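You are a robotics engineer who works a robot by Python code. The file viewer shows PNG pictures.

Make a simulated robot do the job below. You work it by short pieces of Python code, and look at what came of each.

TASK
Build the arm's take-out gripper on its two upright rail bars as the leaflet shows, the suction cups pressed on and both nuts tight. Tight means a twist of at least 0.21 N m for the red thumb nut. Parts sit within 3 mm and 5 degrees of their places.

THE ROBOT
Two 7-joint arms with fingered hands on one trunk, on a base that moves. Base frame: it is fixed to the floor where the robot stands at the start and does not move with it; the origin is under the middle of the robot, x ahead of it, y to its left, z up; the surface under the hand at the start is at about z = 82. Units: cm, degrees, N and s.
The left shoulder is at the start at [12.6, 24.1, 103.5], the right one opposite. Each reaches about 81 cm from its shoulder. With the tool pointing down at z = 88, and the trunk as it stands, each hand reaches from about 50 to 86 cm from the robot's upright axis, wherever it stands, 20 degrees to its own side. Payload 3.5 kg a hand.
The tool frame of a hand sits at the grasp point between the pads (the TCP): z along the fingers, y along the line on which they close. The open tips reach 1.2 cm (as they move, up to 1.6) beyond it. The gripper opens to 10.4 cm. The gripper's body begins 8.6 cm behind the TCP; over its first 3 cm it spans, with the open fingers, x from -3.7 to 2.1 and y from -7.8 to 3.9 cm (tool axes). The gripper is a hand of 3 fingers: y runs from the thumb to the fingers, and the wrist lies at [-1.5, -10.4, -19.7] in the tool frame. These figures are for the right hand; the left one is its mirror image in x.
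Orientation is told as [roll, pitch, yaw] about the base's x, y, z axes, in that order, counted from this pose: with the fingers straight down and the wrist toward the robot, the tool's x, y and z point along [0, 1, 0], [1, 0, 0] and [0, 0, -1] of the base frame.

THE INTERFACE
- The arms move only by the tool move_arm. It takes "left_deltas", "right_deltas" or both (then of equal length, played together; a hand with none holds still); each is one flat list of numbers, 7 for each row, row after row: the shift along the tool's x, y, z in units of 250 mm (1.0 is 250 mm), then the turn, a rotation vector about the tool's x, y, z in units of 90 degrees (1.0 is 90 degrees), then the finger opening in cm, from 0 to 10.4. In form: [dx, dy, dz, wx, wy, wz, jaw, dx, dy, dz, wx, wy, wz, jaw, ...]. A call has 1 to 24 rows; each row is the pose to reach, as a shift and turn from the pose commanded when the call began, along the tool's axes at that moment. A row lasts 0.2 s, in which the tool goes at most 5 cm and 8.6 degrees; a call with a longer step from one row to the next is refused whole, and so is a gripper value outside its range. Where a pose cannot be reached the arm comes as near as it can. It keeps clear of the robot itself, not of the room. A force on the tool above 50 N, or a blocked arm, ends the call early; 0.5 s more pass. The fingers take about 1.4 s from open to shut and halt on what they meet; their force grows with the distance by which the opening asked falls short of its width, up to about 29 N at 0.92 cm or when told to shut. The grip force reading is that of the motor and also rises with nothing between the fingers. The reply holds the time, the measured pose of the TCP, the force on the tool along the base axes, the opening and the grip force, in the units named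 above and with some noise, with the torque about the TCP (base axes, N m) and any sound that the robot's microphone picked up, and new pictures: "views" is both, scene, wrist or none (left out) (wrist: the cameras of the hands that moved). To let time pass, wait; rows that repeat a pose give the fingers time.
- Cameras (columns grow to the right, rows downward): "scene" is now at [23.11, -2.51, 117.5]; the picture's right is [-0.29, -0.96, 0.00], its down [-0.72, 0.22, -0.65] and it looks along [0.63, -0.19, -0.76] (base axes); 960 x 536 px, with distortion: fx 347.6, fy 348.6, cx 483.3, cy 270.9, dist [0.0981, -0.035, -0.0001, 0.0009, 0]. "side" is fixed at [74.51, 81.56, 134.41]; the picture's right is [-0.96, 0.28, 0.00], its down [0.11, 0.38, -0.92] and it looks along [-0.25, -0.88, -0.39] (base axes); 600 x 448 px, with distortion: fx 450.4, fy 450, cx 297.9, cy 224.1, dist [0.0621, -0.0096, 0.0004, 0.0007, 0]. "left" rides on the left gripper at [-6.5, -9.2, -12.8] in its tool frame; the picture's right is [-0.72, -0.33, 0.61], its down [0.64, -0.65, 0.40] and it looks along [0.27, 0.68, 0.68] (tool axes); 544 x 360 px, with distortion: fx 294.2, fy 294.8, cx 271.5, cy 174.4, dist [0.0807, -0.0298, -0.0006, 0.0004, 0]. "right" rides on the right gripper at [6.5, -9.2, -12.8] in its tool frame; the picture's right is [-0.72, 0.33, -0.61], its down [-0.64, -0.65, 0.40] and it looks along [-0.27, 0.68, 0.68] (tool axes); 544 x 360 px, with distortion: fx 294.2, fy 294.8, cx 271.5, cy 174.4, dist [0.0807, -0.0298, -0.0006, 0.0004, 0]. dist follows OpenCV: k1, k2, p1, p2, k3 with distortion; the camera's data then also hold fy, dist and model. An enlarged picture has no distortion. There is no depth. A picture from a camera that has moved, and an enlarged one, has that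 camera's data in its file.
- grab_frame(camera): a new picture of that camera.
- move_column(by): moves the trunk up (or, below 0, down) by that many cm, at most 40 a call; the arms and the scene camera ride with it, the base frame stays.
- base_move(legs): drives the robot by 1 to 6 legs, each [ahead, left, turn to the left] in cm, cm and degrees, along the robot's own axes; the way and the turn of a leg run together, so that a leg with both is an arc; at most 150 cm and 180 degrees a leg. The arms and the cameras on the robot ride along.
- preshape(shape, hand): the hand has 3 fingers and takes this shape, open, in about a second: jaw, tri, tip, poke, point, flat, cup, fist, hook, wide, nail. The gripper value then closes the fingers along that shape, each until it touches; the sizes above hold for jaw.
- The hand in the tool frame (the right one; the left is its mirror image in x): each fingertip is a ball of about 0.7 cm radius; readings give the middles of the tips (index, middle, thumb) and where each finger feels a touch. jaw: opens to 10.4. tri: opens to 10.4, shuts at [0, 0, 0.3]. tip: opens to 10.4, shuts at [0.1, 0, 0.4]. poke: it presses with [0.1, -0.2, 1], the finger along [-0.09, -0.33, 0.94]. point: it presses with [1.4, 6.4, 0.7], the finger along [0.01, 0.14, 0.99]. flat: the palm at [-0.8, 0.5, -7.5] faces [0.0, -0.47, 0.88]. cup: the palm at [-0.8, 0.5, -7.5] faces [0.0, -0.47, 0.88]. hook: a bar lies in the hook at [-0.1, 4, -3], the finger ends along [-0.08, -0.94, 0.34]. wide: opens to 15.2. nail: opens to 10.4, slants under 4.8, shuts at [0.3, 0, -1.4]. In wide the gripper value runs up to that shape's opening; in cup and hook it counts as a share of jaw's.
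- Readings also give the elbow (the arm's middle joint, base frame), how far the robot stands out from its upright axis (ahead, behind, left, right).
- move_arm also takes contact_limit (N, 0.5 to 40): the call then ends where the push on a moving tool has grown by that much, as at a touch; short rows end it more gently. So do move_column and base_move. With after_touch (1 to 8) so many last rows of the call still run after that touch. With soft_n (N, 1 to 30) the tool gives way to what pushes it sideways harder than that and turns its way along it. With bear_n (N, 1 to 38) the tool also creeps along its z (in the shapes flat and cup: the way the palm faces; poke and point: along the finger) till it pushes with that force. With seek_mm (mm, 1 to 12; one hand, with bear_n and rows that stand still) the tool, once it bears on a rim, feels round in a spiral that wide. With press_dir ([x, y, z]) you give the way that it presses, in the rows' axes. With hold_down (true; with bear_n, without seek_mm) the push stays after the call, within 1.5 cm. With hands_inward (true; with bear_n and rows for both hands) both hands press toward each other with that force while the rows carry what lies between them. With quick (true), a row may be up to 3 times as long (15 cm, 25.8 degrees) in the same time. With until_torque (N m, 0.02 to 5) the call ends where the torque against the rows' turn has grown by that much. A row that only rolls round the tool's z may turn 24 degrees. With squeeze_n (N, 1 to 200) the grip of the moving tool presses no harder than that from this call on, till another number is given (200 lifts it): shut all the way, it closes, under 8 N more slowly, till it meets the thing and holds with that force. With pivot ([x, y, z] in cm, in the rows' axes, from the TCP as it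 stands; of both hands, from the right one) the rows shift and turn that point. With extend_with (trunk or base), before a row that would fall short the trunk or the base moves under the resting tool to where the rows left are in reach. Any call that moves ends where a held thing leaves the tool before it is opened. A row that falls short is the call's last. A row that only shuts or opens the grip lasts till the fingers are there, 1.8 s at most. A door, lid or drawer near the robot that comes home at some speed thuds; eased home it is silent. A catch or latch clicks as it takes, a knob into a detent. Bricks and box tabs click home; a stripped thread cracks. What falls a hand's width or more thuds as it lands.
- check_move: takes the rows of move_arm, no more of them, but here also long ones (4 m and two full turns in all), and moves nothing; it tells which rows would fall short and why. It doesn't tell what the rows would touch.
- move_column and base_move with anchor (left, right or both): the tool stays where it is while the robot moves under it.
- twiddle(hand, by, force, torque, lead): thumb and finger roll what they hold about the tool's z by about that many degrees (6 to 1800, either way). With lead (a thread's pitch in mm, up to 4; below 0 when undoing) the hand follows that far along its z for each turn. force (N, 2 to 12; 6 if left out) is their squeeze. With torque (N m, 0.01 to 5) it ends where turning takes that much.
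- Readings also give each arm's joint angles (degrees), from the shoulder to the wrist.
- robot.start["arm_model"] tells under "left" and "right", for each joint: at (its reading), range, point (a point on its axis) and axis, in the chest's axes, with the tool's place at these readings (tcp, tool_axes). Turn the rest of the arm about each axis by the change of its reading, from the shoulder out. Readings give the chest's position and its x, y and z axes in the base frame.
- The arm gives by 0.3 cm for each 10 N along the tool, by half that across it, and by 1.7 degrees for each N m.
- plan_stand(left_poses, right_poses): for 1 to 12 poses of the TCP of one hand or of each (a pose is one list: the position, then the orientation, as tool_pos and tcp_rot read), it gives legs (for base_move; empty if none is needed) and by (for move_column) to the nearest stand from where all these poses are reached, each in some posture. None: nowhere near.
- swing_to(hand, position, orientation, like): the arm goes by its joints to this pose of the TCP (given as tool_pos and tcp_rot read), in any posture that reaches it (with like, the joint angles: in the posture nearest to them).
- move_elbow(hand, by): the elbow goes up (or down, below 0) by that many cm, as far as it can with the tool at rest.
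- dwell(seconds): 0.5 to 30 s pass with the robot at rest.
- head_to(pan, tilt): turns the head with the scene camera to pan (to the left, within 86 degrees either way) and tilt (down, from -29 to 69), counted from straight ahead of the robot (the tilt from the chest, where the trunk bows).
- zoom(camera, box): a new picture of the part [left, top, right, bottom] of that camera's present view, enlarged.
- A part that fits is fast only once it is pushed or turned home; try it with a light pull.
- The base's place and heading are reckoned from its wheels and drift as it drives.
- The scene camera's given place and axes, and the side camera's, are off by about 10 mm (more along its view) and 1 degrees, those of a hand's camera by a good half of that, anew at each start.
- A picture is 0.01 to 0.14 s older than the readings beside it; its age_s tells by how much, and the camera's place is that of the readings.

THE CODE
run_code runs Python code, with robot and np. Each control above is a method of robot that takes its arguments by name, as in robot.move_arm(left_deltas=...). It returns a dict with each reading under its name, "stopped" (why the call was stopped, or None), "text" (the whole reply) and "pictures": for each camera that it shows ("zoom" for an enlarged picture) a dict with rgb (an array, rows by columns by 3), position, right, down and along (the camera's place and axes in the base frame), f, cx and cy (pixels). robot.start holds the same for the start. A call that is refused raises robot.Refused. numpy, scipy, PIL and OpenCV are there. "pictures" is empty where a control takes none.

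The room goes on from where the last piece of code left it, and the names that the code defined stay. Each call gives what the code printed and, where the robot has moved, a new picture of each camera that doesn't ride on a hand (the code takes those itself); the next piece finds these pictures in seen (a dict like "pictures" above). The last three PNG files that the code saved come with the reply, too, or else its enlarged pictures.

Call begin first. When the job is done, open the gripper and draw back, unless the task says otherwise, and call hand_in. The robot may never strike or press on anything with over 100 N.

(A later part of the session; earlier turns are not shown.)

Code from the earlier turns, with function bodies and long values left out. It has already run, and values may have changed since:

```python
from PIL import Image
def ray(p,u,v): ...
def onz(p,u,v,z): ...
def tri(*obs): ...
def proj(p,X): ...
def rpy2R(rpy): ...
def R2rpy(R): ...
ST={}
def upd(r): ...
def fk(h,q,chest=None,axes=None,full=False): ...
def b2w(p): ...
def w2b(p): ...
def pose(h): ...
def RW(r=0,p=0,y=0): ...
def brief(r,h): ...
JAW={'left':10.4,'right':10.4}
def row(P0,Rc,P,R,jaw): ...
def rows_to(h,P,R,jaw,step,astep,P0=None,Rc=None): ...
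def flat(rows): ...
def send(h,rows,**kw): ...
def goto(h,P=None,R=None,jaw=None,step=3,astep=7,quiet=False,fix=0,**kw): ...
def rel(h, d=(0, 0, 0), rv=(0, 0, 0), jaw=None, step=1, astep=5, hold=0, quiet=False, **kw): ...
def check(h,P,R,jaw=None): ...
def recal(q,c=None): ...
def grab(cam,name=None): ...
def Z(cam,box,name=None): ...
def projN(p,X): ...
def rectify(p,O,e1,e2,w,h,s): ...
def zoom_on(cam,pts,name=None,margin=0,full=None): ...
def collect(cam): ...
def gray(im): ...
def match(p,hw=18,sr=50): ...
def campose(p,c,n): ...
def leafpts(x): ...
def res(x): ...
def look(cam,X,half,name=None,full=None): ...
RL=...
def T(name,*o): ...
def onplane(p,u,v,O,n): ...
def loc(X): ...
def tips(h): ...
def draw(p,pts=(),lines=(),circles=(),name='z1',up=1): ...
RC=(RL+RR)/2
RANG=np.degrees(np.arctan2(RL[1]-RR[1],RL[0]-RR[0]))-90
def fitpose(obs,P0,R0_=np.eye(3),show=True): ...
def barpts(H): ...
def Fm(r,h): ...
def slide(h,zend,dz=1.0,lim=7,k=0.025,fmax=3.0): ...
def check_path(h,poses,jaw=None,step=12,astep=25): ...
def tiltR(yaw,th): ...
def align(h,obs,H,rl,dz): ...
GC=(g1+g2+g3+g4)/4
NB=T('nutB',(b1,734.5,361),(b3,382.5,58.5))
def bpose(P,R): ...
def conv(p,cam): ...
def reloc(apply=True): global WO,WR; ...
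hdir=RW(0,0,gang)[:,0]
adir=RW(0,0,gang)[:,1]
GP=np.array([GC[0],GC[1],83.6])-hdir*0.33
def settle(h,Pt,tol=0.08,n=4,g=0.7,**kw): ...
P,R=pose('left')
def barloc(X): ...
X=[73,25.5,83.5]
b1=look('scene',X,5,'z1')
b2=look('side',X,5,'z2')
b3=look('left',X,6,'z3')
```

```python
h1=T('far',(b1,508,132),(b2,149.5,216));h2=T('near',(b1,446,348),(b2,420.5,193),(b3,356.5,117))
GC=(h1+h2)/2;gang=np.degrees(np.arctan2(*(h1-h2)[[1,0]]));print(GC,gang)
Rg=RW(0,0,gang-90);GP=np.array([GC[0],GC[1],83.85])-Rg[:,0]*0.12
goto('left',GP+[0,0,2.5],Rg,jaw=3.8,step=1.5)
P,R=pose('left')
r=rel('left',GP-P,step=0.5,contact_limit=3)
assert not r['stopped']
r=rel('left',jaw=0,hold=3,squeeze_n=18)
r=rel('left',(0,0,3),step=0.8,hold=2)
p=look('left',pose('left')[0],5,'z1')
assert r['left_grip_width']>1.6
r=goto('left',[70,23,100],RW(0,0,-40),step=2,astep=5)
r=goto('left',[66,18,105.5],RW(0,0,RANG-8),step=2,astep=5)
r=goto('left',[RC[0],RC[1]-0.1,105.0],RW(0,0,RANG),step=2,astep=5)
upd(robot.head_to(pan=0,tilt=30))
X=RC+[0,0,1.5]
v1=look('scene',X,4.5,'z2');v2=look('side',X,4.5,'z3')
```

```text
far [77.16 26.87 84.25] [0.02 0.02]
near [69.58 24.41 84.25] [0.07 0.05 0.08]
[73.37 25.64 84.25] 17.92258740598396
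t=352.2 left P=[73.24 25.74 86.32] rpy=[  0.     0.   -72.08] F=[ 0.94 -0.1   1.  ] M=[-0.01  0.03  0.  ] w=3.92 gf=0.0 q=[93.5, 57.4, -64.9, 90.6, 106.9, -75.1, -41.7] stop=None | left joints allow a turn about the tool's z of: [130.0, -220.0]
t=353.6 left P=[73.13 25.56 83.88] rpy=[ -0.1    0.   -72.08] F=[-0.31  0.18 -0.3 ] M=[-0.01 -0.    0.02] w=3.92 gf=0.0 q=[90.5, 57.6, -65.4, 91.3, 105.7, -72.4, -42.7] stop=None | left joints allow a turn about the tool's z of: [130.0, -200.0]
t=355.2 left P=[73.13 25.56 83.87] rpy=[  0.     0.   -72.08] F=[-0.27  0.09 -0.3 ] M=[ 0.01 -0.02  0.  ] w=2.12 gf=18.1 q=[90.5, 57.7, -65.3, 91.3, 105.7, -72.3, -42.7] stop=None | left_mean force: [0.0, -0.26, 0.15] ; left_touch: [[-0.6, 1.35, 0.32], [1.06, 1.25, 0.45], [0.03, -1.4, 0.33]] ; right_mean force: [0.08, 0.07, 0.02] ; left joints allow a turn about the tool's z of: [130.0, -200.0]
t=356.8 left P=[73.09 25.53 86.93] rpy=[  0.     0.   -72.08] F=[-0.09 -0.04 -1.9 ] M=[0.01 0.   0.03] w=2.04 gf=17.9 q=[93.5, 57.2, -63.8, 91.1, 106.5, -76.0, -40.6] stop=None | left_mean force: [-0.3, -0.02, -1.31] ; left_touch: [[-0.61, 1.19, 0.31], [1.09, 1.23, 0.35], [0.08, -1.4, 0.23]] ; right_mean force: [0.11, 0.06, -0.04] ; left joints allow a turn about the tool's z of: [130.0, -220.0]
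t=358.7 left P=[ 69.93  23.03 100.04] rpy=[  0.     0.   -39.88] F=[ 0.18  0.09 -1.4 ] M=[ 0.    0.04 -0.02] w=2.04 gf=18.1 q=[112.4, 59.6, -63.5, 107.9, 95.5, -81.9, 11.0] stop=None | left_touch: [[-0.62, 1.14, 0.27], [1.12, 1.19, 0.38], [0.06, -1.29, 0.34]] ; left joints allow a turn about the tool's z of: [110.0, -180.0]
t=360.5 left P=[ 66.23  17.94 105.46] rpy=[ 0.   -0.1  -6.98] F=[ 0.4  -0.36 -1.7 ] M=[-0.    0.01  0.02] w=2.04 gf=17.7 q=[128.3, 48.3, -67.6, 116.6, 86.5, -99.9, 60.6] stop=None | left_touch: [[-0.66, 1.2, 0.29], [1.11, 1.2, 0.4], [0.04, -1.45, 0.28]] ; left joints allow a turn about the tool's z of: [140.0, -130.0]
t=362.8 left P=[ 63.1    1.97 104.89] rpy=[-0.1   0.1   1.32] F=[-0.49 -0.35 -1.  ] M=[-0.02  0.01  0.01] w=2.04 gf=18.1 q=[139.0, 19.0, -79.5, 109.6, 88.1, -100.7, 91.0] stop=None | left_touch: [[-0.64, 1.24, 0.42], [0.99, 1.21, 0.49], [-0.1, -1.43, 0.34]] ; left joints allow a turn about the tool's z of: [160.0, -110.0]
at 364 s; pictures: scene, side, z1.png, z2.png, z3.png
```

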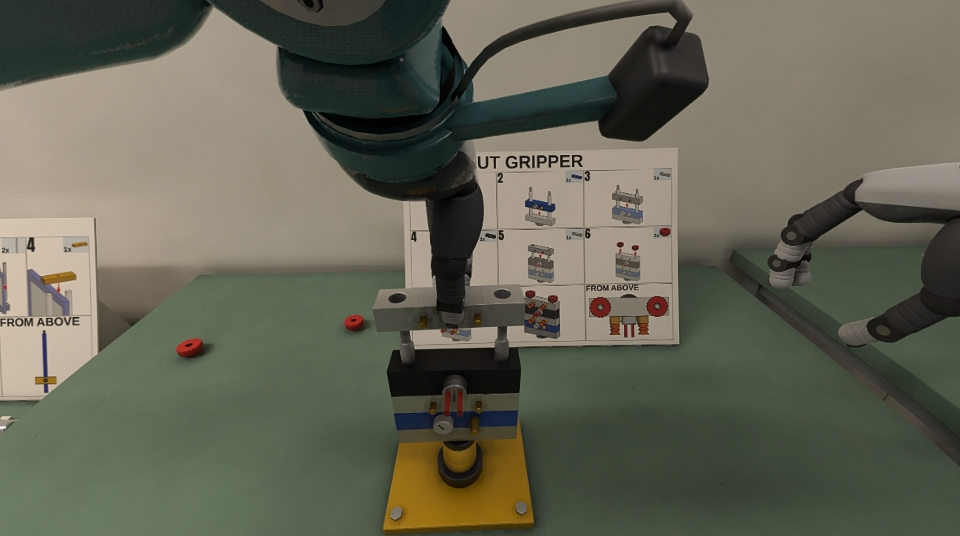

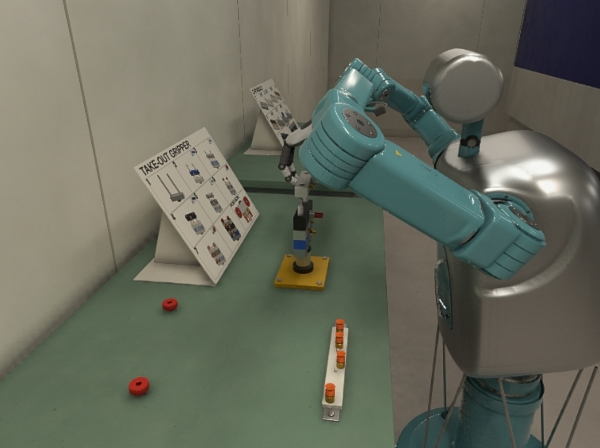

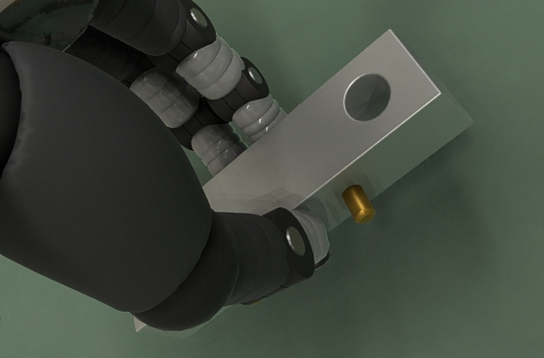

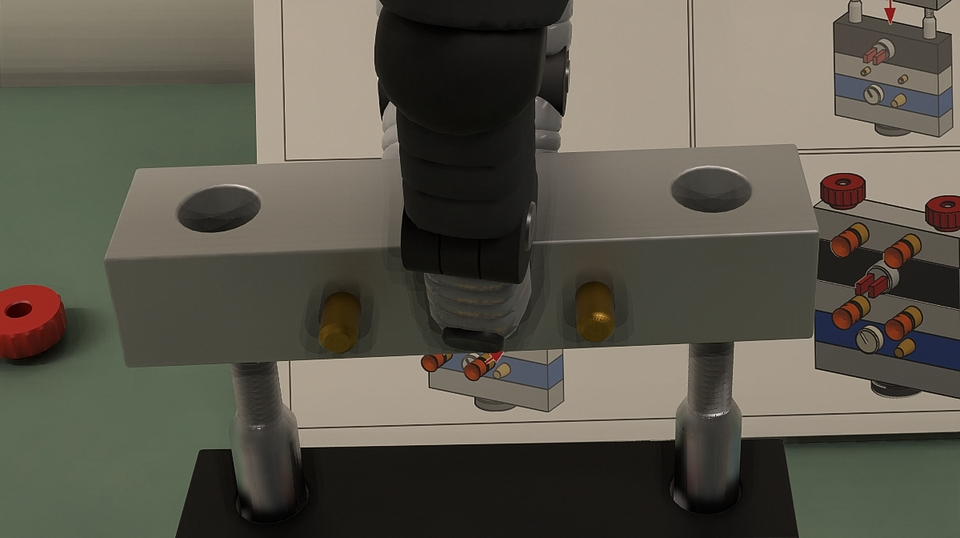

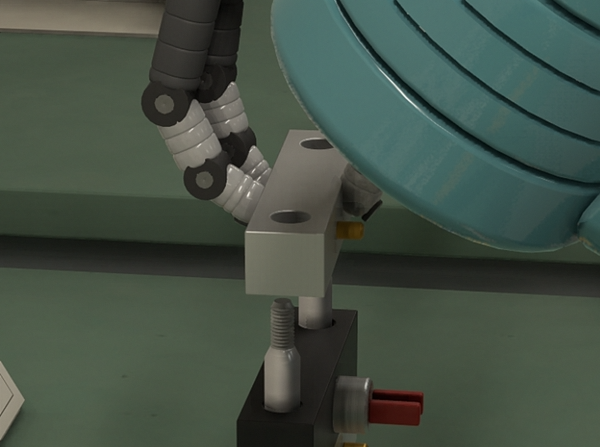

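```python
m=barpts(2.12)
obs=[(v1,m['hL'],(219,208)),(v1,m['hR'],(711.5,189)),(v1,m['TFL'],(105,260)),(v1,m['TFR'],(819,231)),(v1,m['TBL'],(135,169)),(v1,m['TBR'],(796,144)),(v1,m['BFL'],(126,367)),(v1,m['BFR'],(813,338)),
(v2,m['hL'],(290,217)),(v2,m['TBL'],(245,231)),(v2,m['TFL'],(324,234)),(v2,m['BBL'],(246,294)),(v2,m['BFL'],(324,297)),(v2,m['TBR'],(289,129))]
r=align('left',obs,2.12,np.array([63.31,5.98,102.16]),-0.4)
r=rel('left',(0,0,-2.2),step=0.4,contact_limit=4,hold=2)
X=RC+[0,0,-0.5]
v1=look('scene',X,4.5,'z1');v2=look('side',X,4.5,'z2')
```

```text
pos [ 63.14   2.1  104.12] rpy [-0.77  0.58  2.19] res [0.   0.   0.02 0.01 0.06 0.02 0.01 0.01 0.02 0.02 0.02 0.02 0.03 0.02]
off [-0.24  0.12  1.96] rv [ 0.79 -0.56 -1.09] gap 0.8980755261893472
t=364.7 left P=[ 63.44   1.89 104.5 ] rpy=[ 1.   -0.4   0.12] F=[-0.35  0.72 -1.9 ] M=[-0.   -0.04  0.03] w=2.03 gf=17.9 q=[138.7, 18.6, -80.0, 109.6, 87.1, -100.3, 89.9] stop=None | left_mean force: [-0.01, -0.27, -1.44] ; left_touch: [[-0.56, 1.23, 0.28], [1.1, 1.21, 0.39], [-0.11, -1.46, 0.3]] ; right_mean force: [-0.13, 0.1, 0.37] ; left joints allow a turn about the tool's z of: [160.0, -110.0]
t=366.5 left P=[ 63.32   1.85 102.35] rpy=[ 1.   -0.4   0.12] F=[-0.85 -0.53 -1.1 ] M=[-0.01  0.03 -0.02] w=2.03 gf=17.6 q=[136.6, 19.0, -81.3, 112.7, 85.0, -99.3, 92.4] stop=None | left_mean force: [0.08, 0.03, -1.62] ; left_touch: [[-0.61, 1.17, 0.31], [1.06, 1.21, 0.38], [-0.14, -1.37, 0.33]] ; right_mean force: [-0.2, 0.03, 0.26] ; left joints allow a turn about the tool's z of: [170.0, -120.0]
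at 367 s; pictures: scene, side, z1.png, z2.png
```

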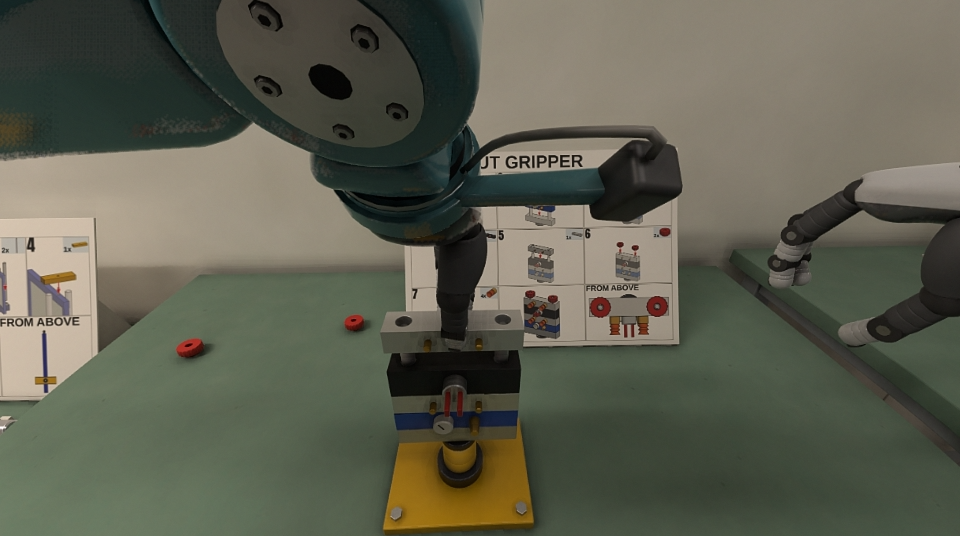

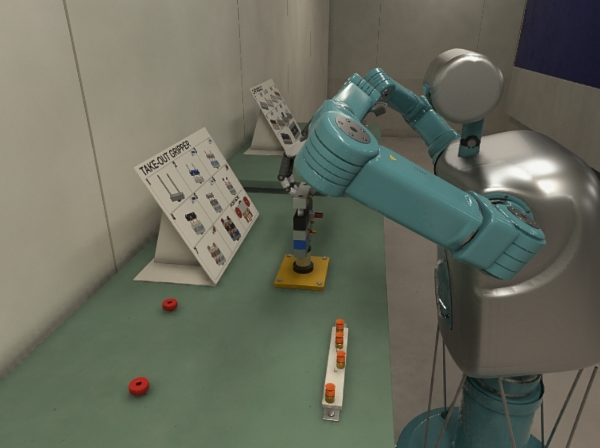

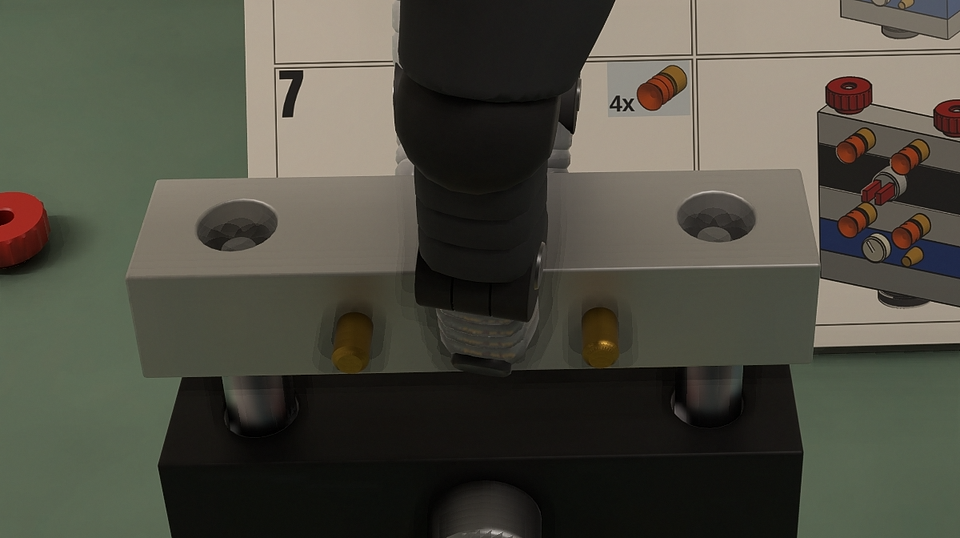

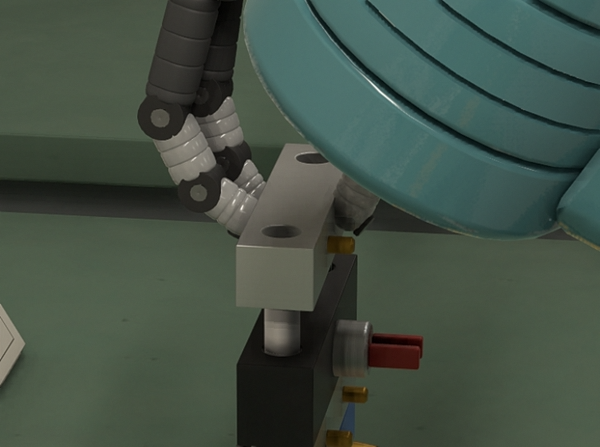

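```python
r=rel('left',rv=(-0.3,0,0.3),quiet=True)
r=slide('left',100.0,fmax=1.0,dz=0.8,lim=5)
P,R=pose('left');print(P)
if P[2]<100.7:
    r=rel('left',jaw=4.2,hold=3)
    r=rel('left',(0,0,6),step=1.2,contact_limit=8)
    goto('left',[68,22,104],RW(0,-5,-20),step=2.5)
    goto('left',[78,30,95],RW(0,0,-10),step=2.5)
X=RC+[0,0,-4]
v1=look('scene',X,6,'z1');v2=look('side',X,6,'z2');v3=look('scene',RL+[0,0,-0.8],1.5,'z3')
```

```text
[ 63.31   1.84 102.37] [-0.15 -0.1  -1.57] [-0.   -0.01 -0.01] 2.03 
[ 63.45   1.88 101.51] [-0.3   0.3  -1.52] [0.   0.01 0.03] 2.03 
[ 63.46   1.98 100.74] [-1.59  0.23 -1.53] [0.   0.04 0.01] 2.03 
[ 63.36   1.81 100.31] [-1.29  0.99  2.95] [-0.02  0.06  0.01] 2.03 STOP
[ 63.36   1.81 100.31]
t=373.2 left P=[ 63.36   1.81 100.29] rpy=[ 0.5  -0.5   0.22] F=[-0.   -0.45 -0.2 ] M=[-0.02 -0.01  0.  ] w=4.12 gf=0.0 q=[134.4, 19.5, -82.5, 115.3, 82.8, -98.2, 94.7] stop=None | left_mean force: [0.05, -0.04, 0.41] ; right_mean force: [-0.07, -0.08, -0.07] ; left joints allow a turn about the tool's z of: [190.0, -130.0]
t=376.1 left P=[ 63.23   1.87 106.32] rpy=[ 0.5  -0.5   0.22] F=[ 0.76 -0.41  0.5 ] M=[-0.05  0.01  0.  ] w=4.12 gf=0.1 q=[141.4, 18.6, -79.8, 107.4, 89.6, -100.0, 88.4] stop=None | left joints allow a turn about the tool's z of: [160.0, -100.0]
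t=378.4 left P=[ 68.22  22.1  103.84] rpy=[  0.    -5.2  -20.08] F=[-0.63 -0.31  0.8 ] M=[ 0.02 -0.01  0.01] w=4.12 gf=0.1 q=[126.9, 61.4, -72.9, 117.8, 88.4, -82.4, 39.3] stop=None | left joints allow a turn about the tool's z of: [150.0, -160.0]
t=380.2 left P=[77.79 29.73 94.98] rpy=[ -0.4    0.3  -10.08] F=[ 0.18  0.09 -0.4 ] M=[-0.   -0.01 -0.01] w=4.12 gf=0.1 q=[118.6, 60.0, -82.2, 98.6, 80.4, -73.9, 30.3] stop=None | left joints allow a turn about the tool's z of: [100.0, -140.0]
at 380 s; pictures: scene, side, z1.png, z2.png, z3.png
```

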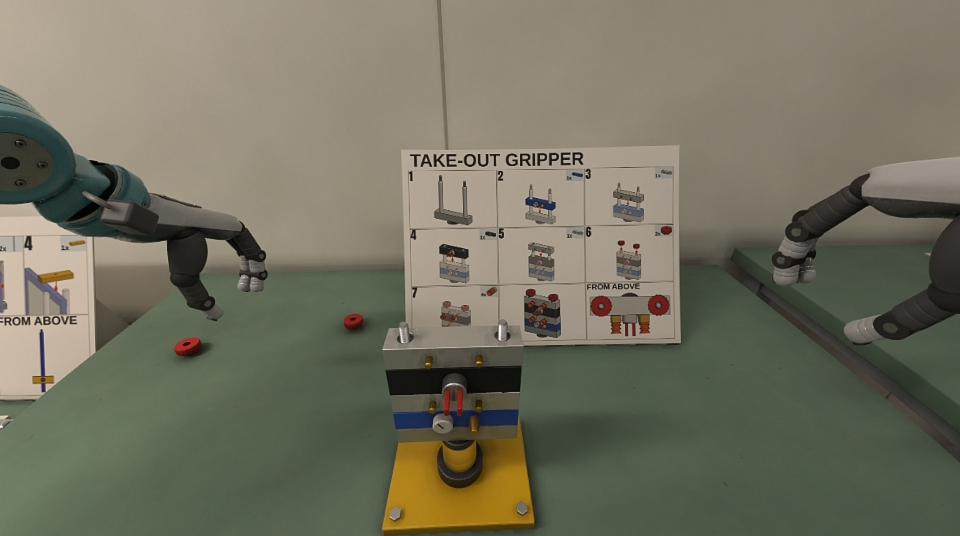

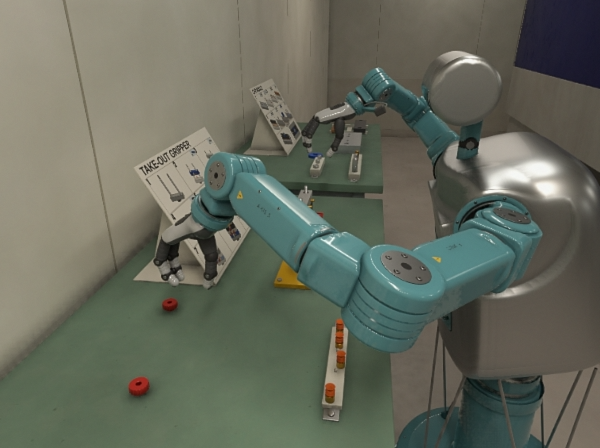

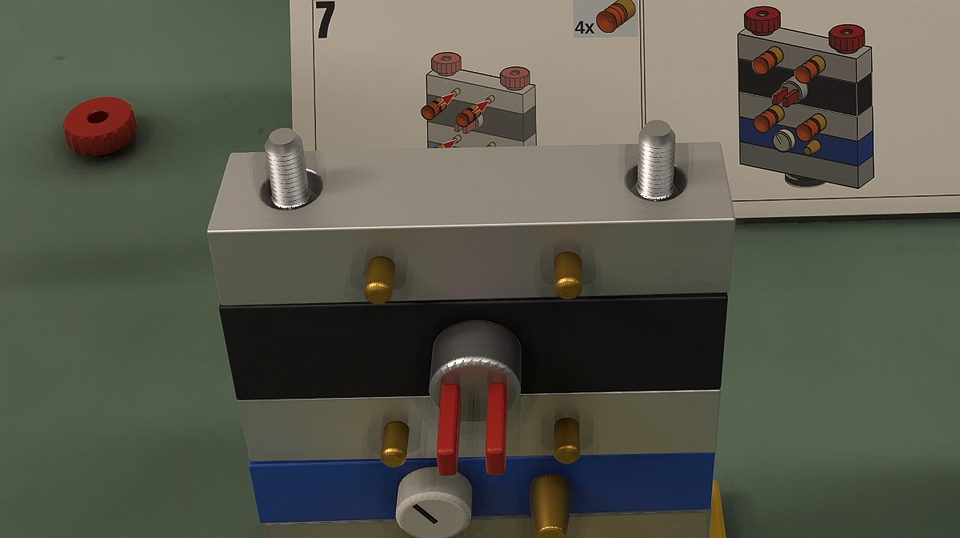

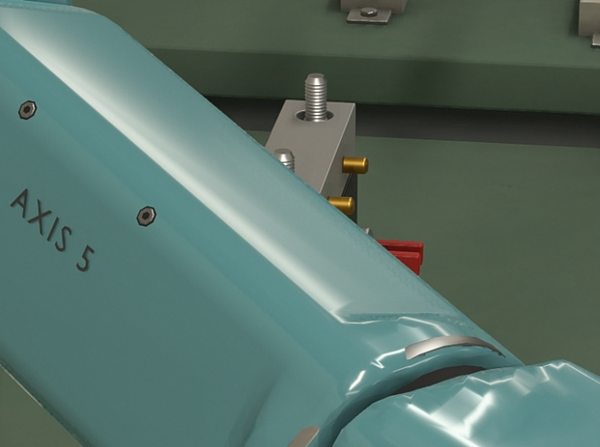

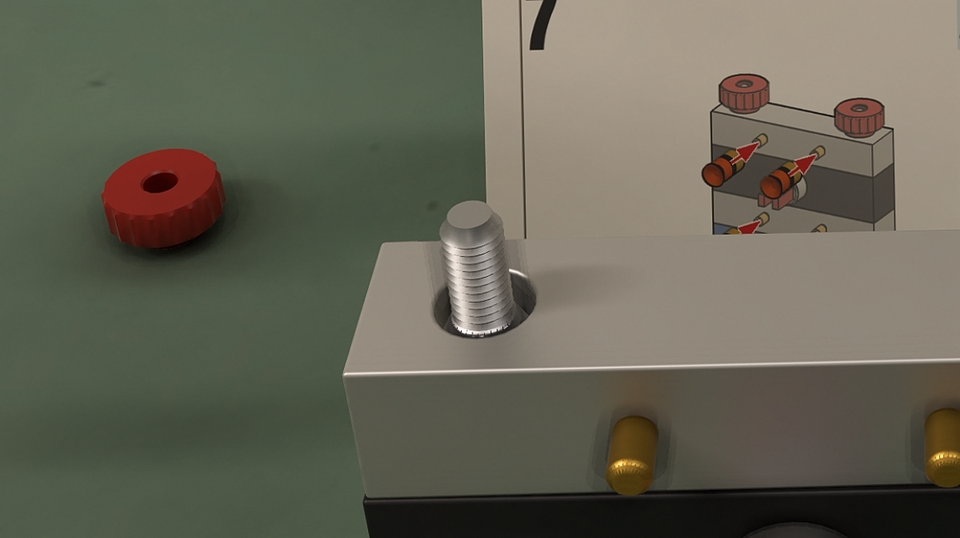

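```python
r=upd(robot.preshape(shape='tip',hand='left'));JAW['left']=10.4;print(r['left_fingertips'])
Rn=RW(0,0,-10)
goto('left',[NB[0],NB[1],87],Rn,jaw=4.2,step=2)
r=rel('left',hold=2);print(r['left_fingertips'])
upd(robot.head_to(pan=15,tilt=30))
p1=look('left',NB+[0,0,1],4);draw(p1,pts=[NB],circles=[(NB,[0,0,1],1.5)]+[(t,None,.7) for t in tips('left')],name='z1',up=2)
p2=look('scene',NB+[0,0,2],5);draw(p2,pts=[NB],circles=[(NB,[0,0,1],1.5)]+[(t,None,.7) for t in tips('left')],name='z2')
p3=look('side',NB+[0,0,2],5);draw(p3,pts=[NB],circles=[(NB,[0,0,1],1.5)]+[(t,None,.7) for t in tips('left')],name='z3');
```

```text
[[0.02, 5.68, 0.3], [0.9, -0.26, -4.5], [0.0, -5.84, 0.16]]
t=383.2 left P=[87.77 21.05 86.93] rpy=[ -0.     0.3  -10.18] F=[-0.14 -0.4   0.7 ] M=[ 0.03  0.   -0.02] w=3.99 gf=0.0 q=[109.5, 36.8, -86.1, 75.5, 71.5, -63.4, 32.3] stop=None | left joints allow a turn about the tool's z of: [60.0, -90.0]
t=383.9 left P=[87.77 21.07 86.96] rpy=[  0.     0.2  -10.18] F=[ 0.26 -0.76 -0.5 ] M=[-0.01  0.02  0.  ] w=3.99 gf=0.1 q=[109.5, 36.9, -86.1, 75.6, 71.4, -63.4, 32.4] stop=None | left_mean force: [-0.24, 0.4, 0.11] ; right_mean force: [0.0, 0.2, -0.11] ; left joints allow a turn about the tool's z of: [60.0, -90.0]
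[[-0.02, 2.81, 0.43], [0.96, -0.33, -4.72], [0.01, -2.93, 0.35]]
at 385 s; pictures: scene, side, z1.png, z2.png, z3.png
```

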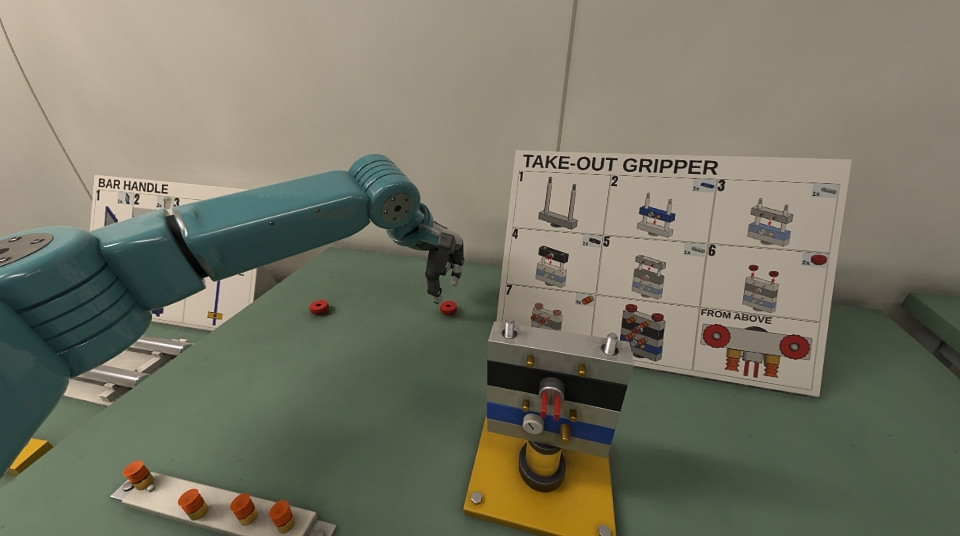

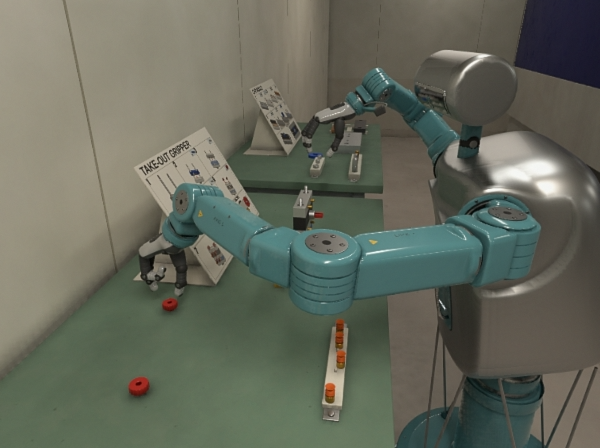

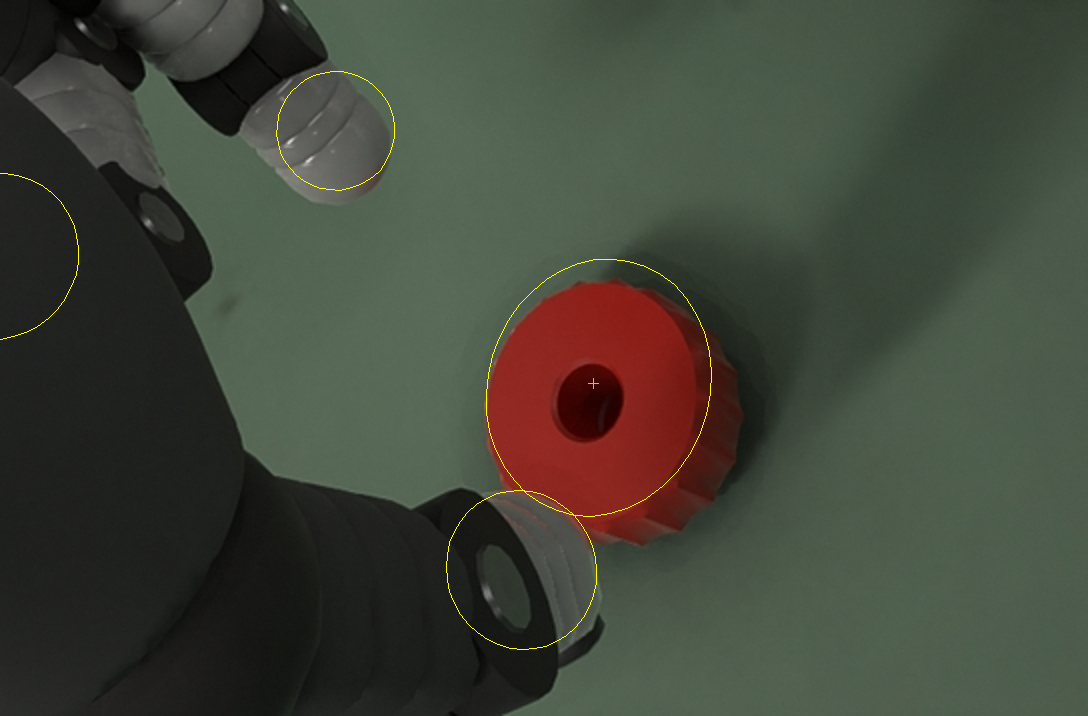

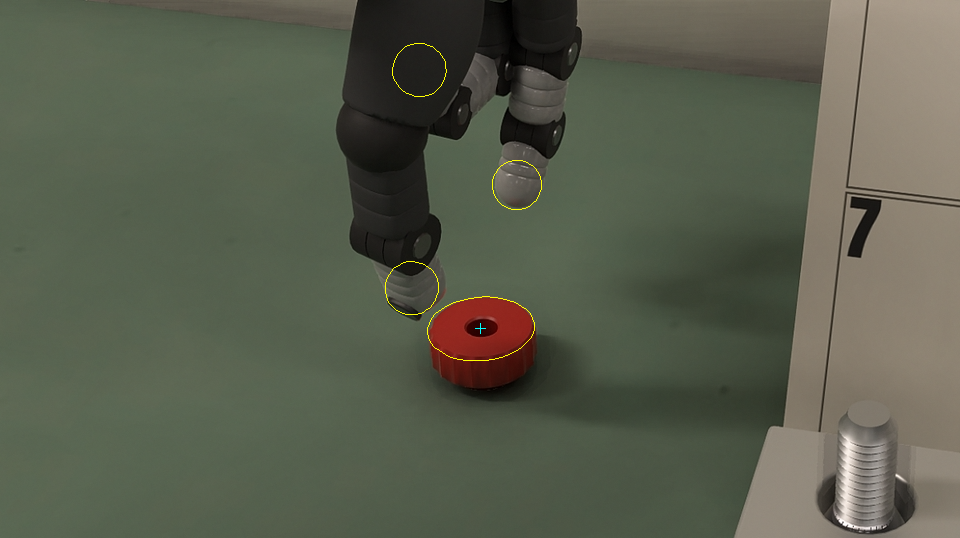

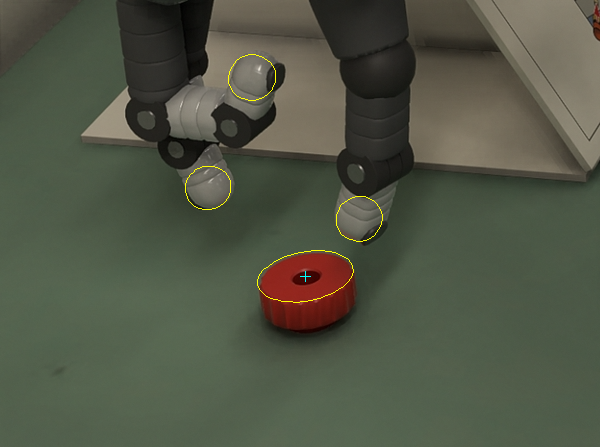

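```python
GP=np.array([NB[0],NB[1],83.52])
P,R=pose('left')
r=rel('left',GP+[0,0,0.3]-P,step=0.6,contact_limit=3)
settle('left',GP,tol=0.07,n=5)
r=rel('left',jaw=0,hold=3,squeeze_n=10)
print(tips('left')-NB)
pa=look('left',pose('left')[0],3)
r=rel('left',(0,0,2),step=0.6,hold=2)
pb=look('left',pose('left')[0],3);Image.fromarray(np.hstack([pa['rgb'],pb['rgb']])).save('z1.png')
p2=look('scene',pose('left')[0],3,'z2');p3=look('side',pose('left')[0],3,'z3')
```

```text
t=386.7 left P=[87.44 20.63 83.84] rpy=[ 0.2   0.2  -9.98] F=[ 0.27  0.13 -0.7 ] M=[-0.03 -0.01  0.  ] w=3.99 gf=0.0 q=[106.3, 37.3, -86.8, 77.3, 68.4, -60.8, 34.8] stop=None | left joints allow a turn about the tool's z of: [60.0, -90.0]
settle 3 [ 0.01 -0.    0.05]
t=390.0 left P=[87.47 20.72 83.57] rpy=[  0.     0.2  -10.08] F=[-0.23 -0.67 -0.3 ] M=[0.   0.02 0.02] w=2.5 gf=9.9 q=[106.2, 37.2, -88.1, 76.6, 68.8, -59.4, 34.7] stop=None | left_mean force: [-0.12, -0.07, -0.03] ; left_touch: [[0.1, 1.32, 0.38], -, [-0.09, -1.54, 0.25]] ; right_mean force: [0.14, -0.09, -0.18] ; left joints allow a turn about the tool's z of: [60.0, -90.0]
[[ 1.8  -0.37 -0.46]
 [-0.14  0.95  5.39]
 [-2.05  0.36 -0.28]]
t=391.3 left P=[87.43 20.74 85.41] rpy=[  0.1    0.2  -10.08] F=[ 1.21  0.04 -0.1 ] M=[-0.    0.01 -0.01] w=2.57 gf=9.8 q=[107.8, 37.0, -87.0, 76.4, 70.0, -61.6, 33.8] stop=None | left_mean force: [-0.32, -0.16, 0.18] ; left_touch: [[-0.03, 1.32, 0.34], -, [-0.07, -1.54, 0.25]] ; right_mean force: [-0.32, 0.33, -0.32] ; left joints allow a turn about the tool's z of: [60.0, -90.0]
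at 391 s; pictures: scene, side, z1.png, z2.png, z3.png
```

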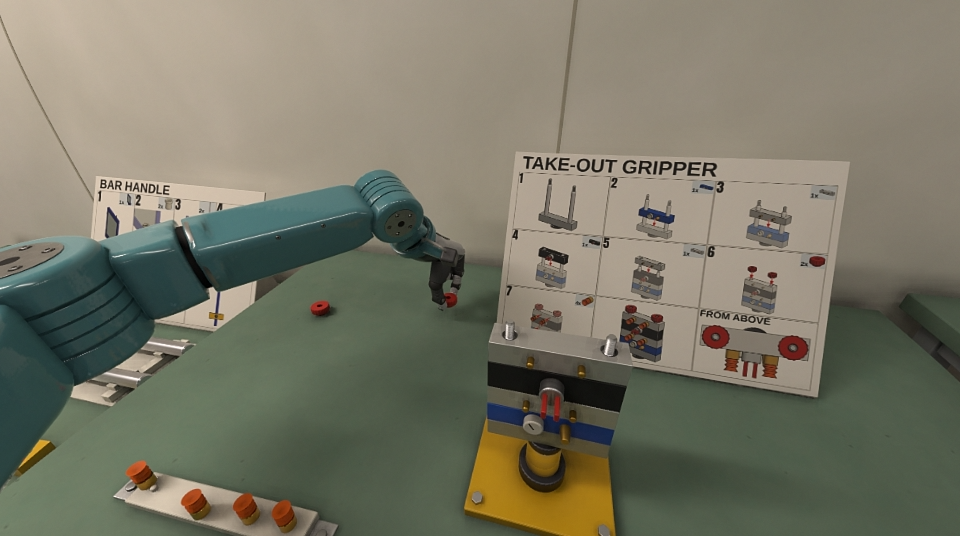

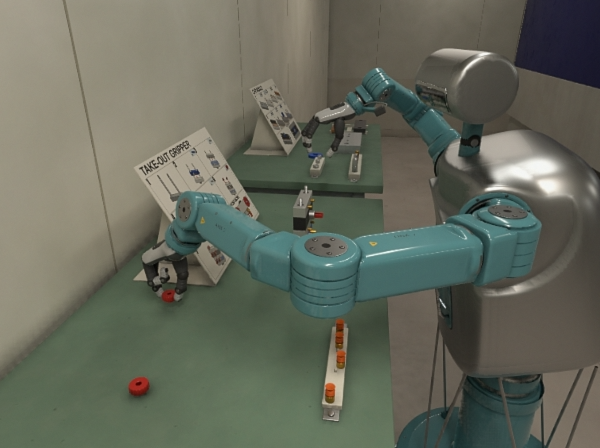

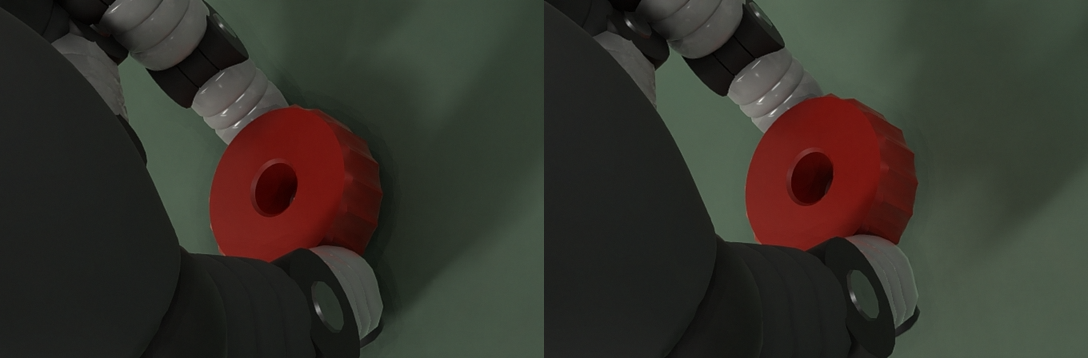

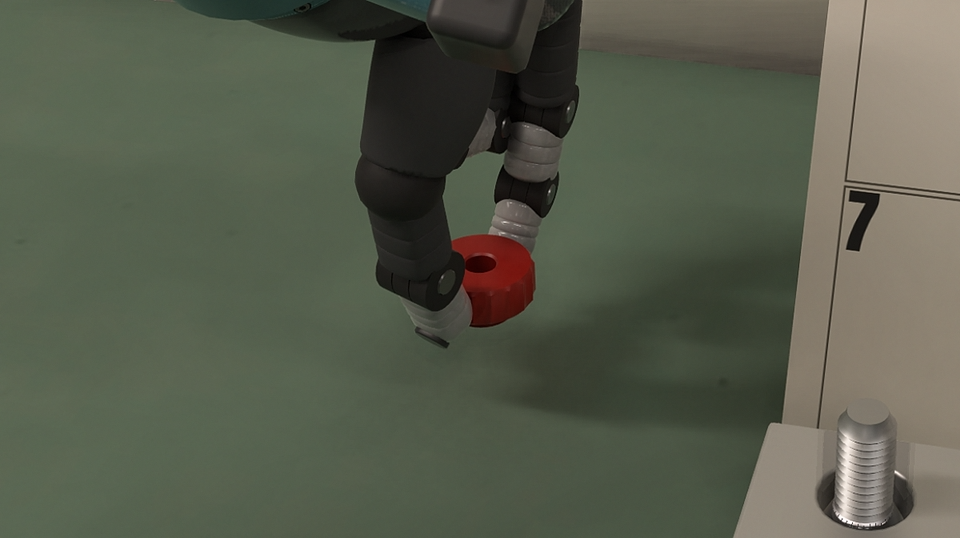

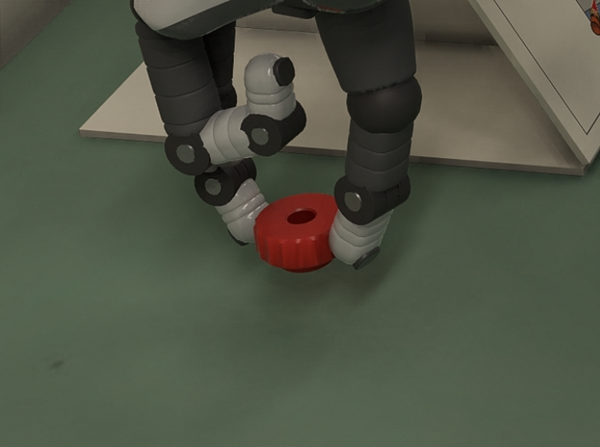

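```python
RL=np.array([63.30,5.99,102.15]);RR=np.array([63.44,-2.0,102.15])
goto('left',[80,22,96],RW(0,0,-10),step=2)
goto('left',[68,17,106],RW(0,0,-10),step=2)
goto('left',RR+[0,0,2.4],RW(0,0,-10),step=2)
r=upd(robot.preshape(shape='fist',hand='right'))
check_path('right',[([68,-16,100],RW(0,-30,85))])
goto('right',[68,-17,100],RW(0,-30,80),step=2)
upd(robot.head_to(pan=0,tilt=30))
grab('right','z1')
X=RR+[0,0,1]
v1=look('scene',X,2.2,'z2');v3=look('right',X,2.2);v4=look('left',X,2.2)
Image.fromarray(np.hstack([v3['rgb'][:357],v4['rgb'][:357]])).save('z3.png')
```

```text
t=393.2 left P=[80.1  22.14 96.03] rpy=[ 0.1   0.   -9.98] F=[ 0.4  -0.14  0.1 ] M=[0.03 0.   0.02] w=2.54 gf=9.6 q=[118.5, 47.3, -82.6, 94.9, 75.8, -75.8, 39.2] stop=None | left_touch: [[0.01, 1.29, 0.4], -, [-0.1, -1.59, 0.13]] ; left joints allow a turn about the tool's z of: [90.0, -120.0]
t=395.4 left P=[ 67.82  17.06 106.14] rpy=[ 0.1  -0.1  -9.88] F=[-0.4  -0.09 -0.2 ] M=[0.01 0.   0.  ] w=2.57 gf=10.1 q=[133.4, 46.9, -75.6, 112.2, 88.2, -93.5, 56.4] stop=None | left_touch: [[-0.01, 1.32, 0.43], -, [-0.05, -1.62, 0.21]] ; left joints allow a turn about the tool's z of: [130.0, -130.0]
t=397.9 left P=[ 63.57  -2.15 104.51] rpy=[-0.2   0.   -9.88] F=[-0.1  -0.71 -0.3 ] M=[ 0.02 -0.    0.01] w=2.57 gf=9.8 q=[137.0, 14.8, -78.9, 105.5, 85.8, -94.6, 81.9] stop=None | left_touch: [[0.07, 1.29, 0.35], -, [-0.04, -1.67, 0.2]] ; left joints allow a turn about the tool's z of: [150.0, -100.0]
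3 every row is in reach
t=402.0 right P=[ 68.08 -17.22 100.15] rpy=[  0.1  -30.4   80.12] F=[ 0.18  0.31 -0.6 ] M=[-0.   -0.02  0.03] w=0.02 gf=0.1 q=[118.5, 65.4, -88.8, 102.7, 148.4, -52.8, -56.2] stop=None | left_touch: [[-0.06, 1.3, 0.4], -, [-0.08, -1.62, 0.2]] ; right joints allow a turn about the tool's z of: [230.0, -140.0]
at 403 s; pictures: scene, side, z1.png, z2.png, z3.png
```

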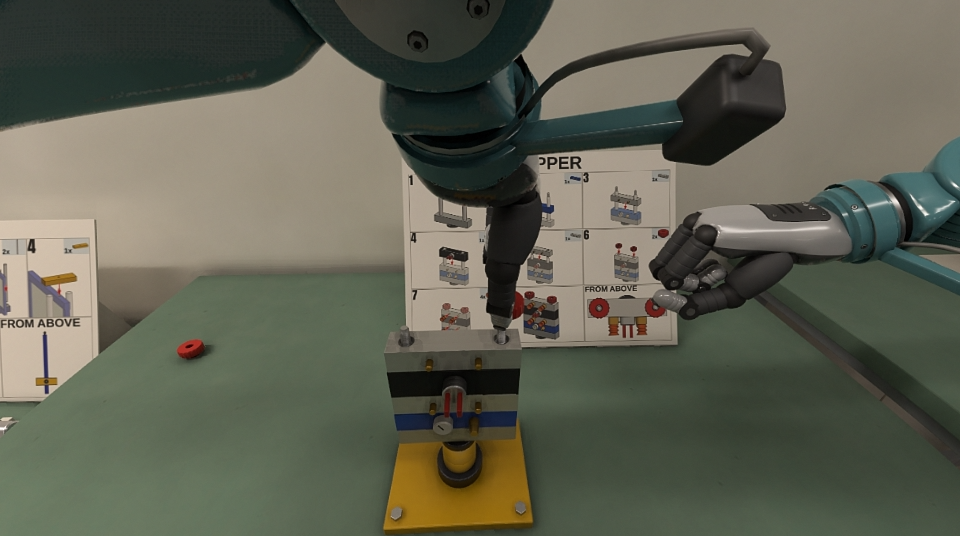

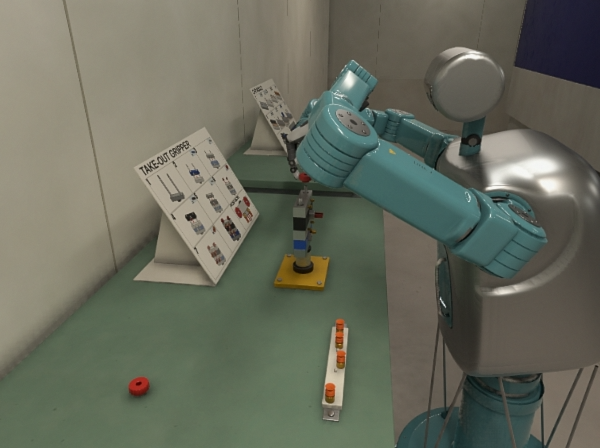

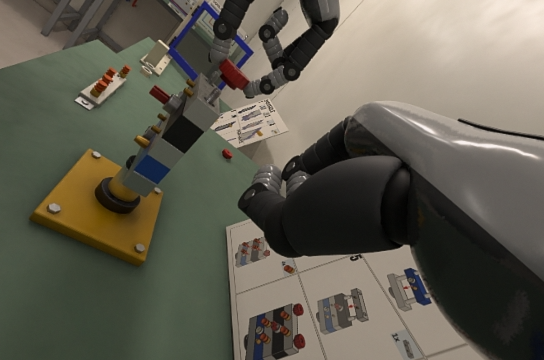

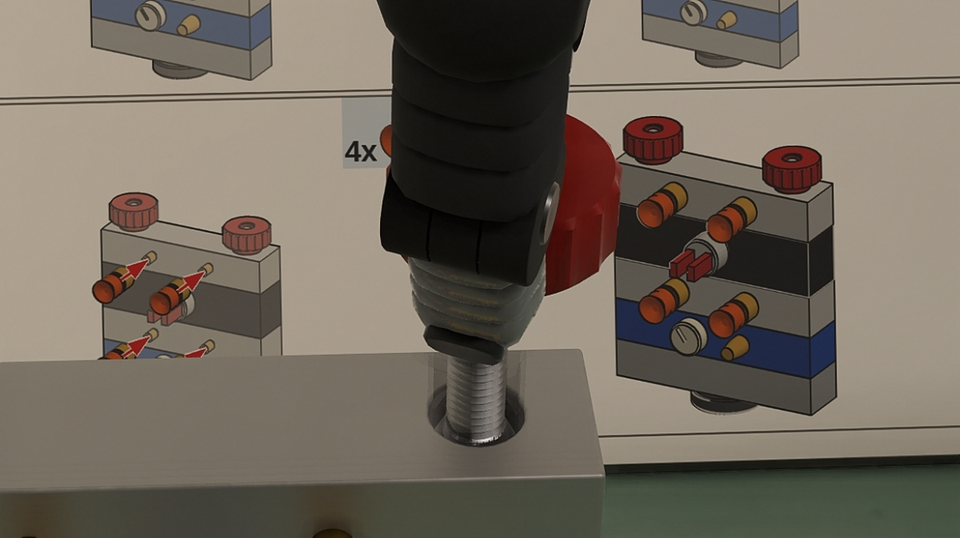

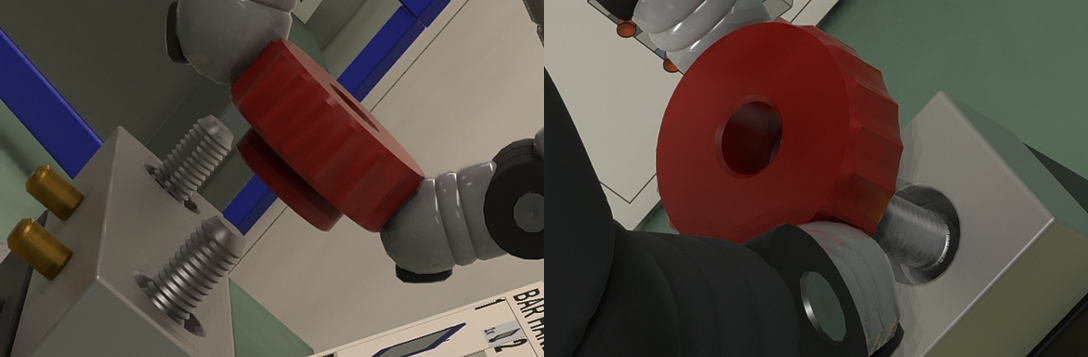

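```python
def upv(p,X,half,n=500):
    X=np.array(X,float);a=X-p['position'];D=np.linalg.norm(a);a/=D;rt=np.cross(a,[0,0,1]);rt/=np.linalg.norm(rt);dn=np.cross(a,rt)
    s=n/(2*half);im,_=rectify(p,X,rt,dn,(n+.01)/s,(n+.01)/s,s)
    return dict(rgb=im,position=p['position'].copy(),right=rt,down=dn,along=a,f=s*D,cx=(n-1)/2,cy=(n-1)/2)
def lookup(cam,X,half,n=500): return upv(look(cam,X,half*(1.3 if cam in('left','right') else 1.05)),X,half,n)
def mont(ims,name='z1'): Image.fromarray(np.hstack([np.array(i) for i in ims])).save(name+'.png')
def nutcirc(C_,ax):
    ax=np.array(ax,float);ax/=np.linalg.norm(ax)
    return [(C_,ax,1.43),(C_,ax,0.45),(C_-ax*1.1,ax,1.47),(C_-ax*1.55,ax,0.97)]
X=RR+[0,0,1]
U3=[lookup(c,X,2.6) for c in('scene','right','left')]
mont([u['rgb'] for u in U3],'z1')
NC=pose('left')[0]+[0,0,0.1]
mont([draw(u,pts=[RR],circles=nutcirc(NC,[0,0,1])+[(RR-[0,0,1.7],[0,0,1],.4)],name=None) for u in U3],'z2')
```

```text
at 403 s; pictures: z1.png, z2.png
```

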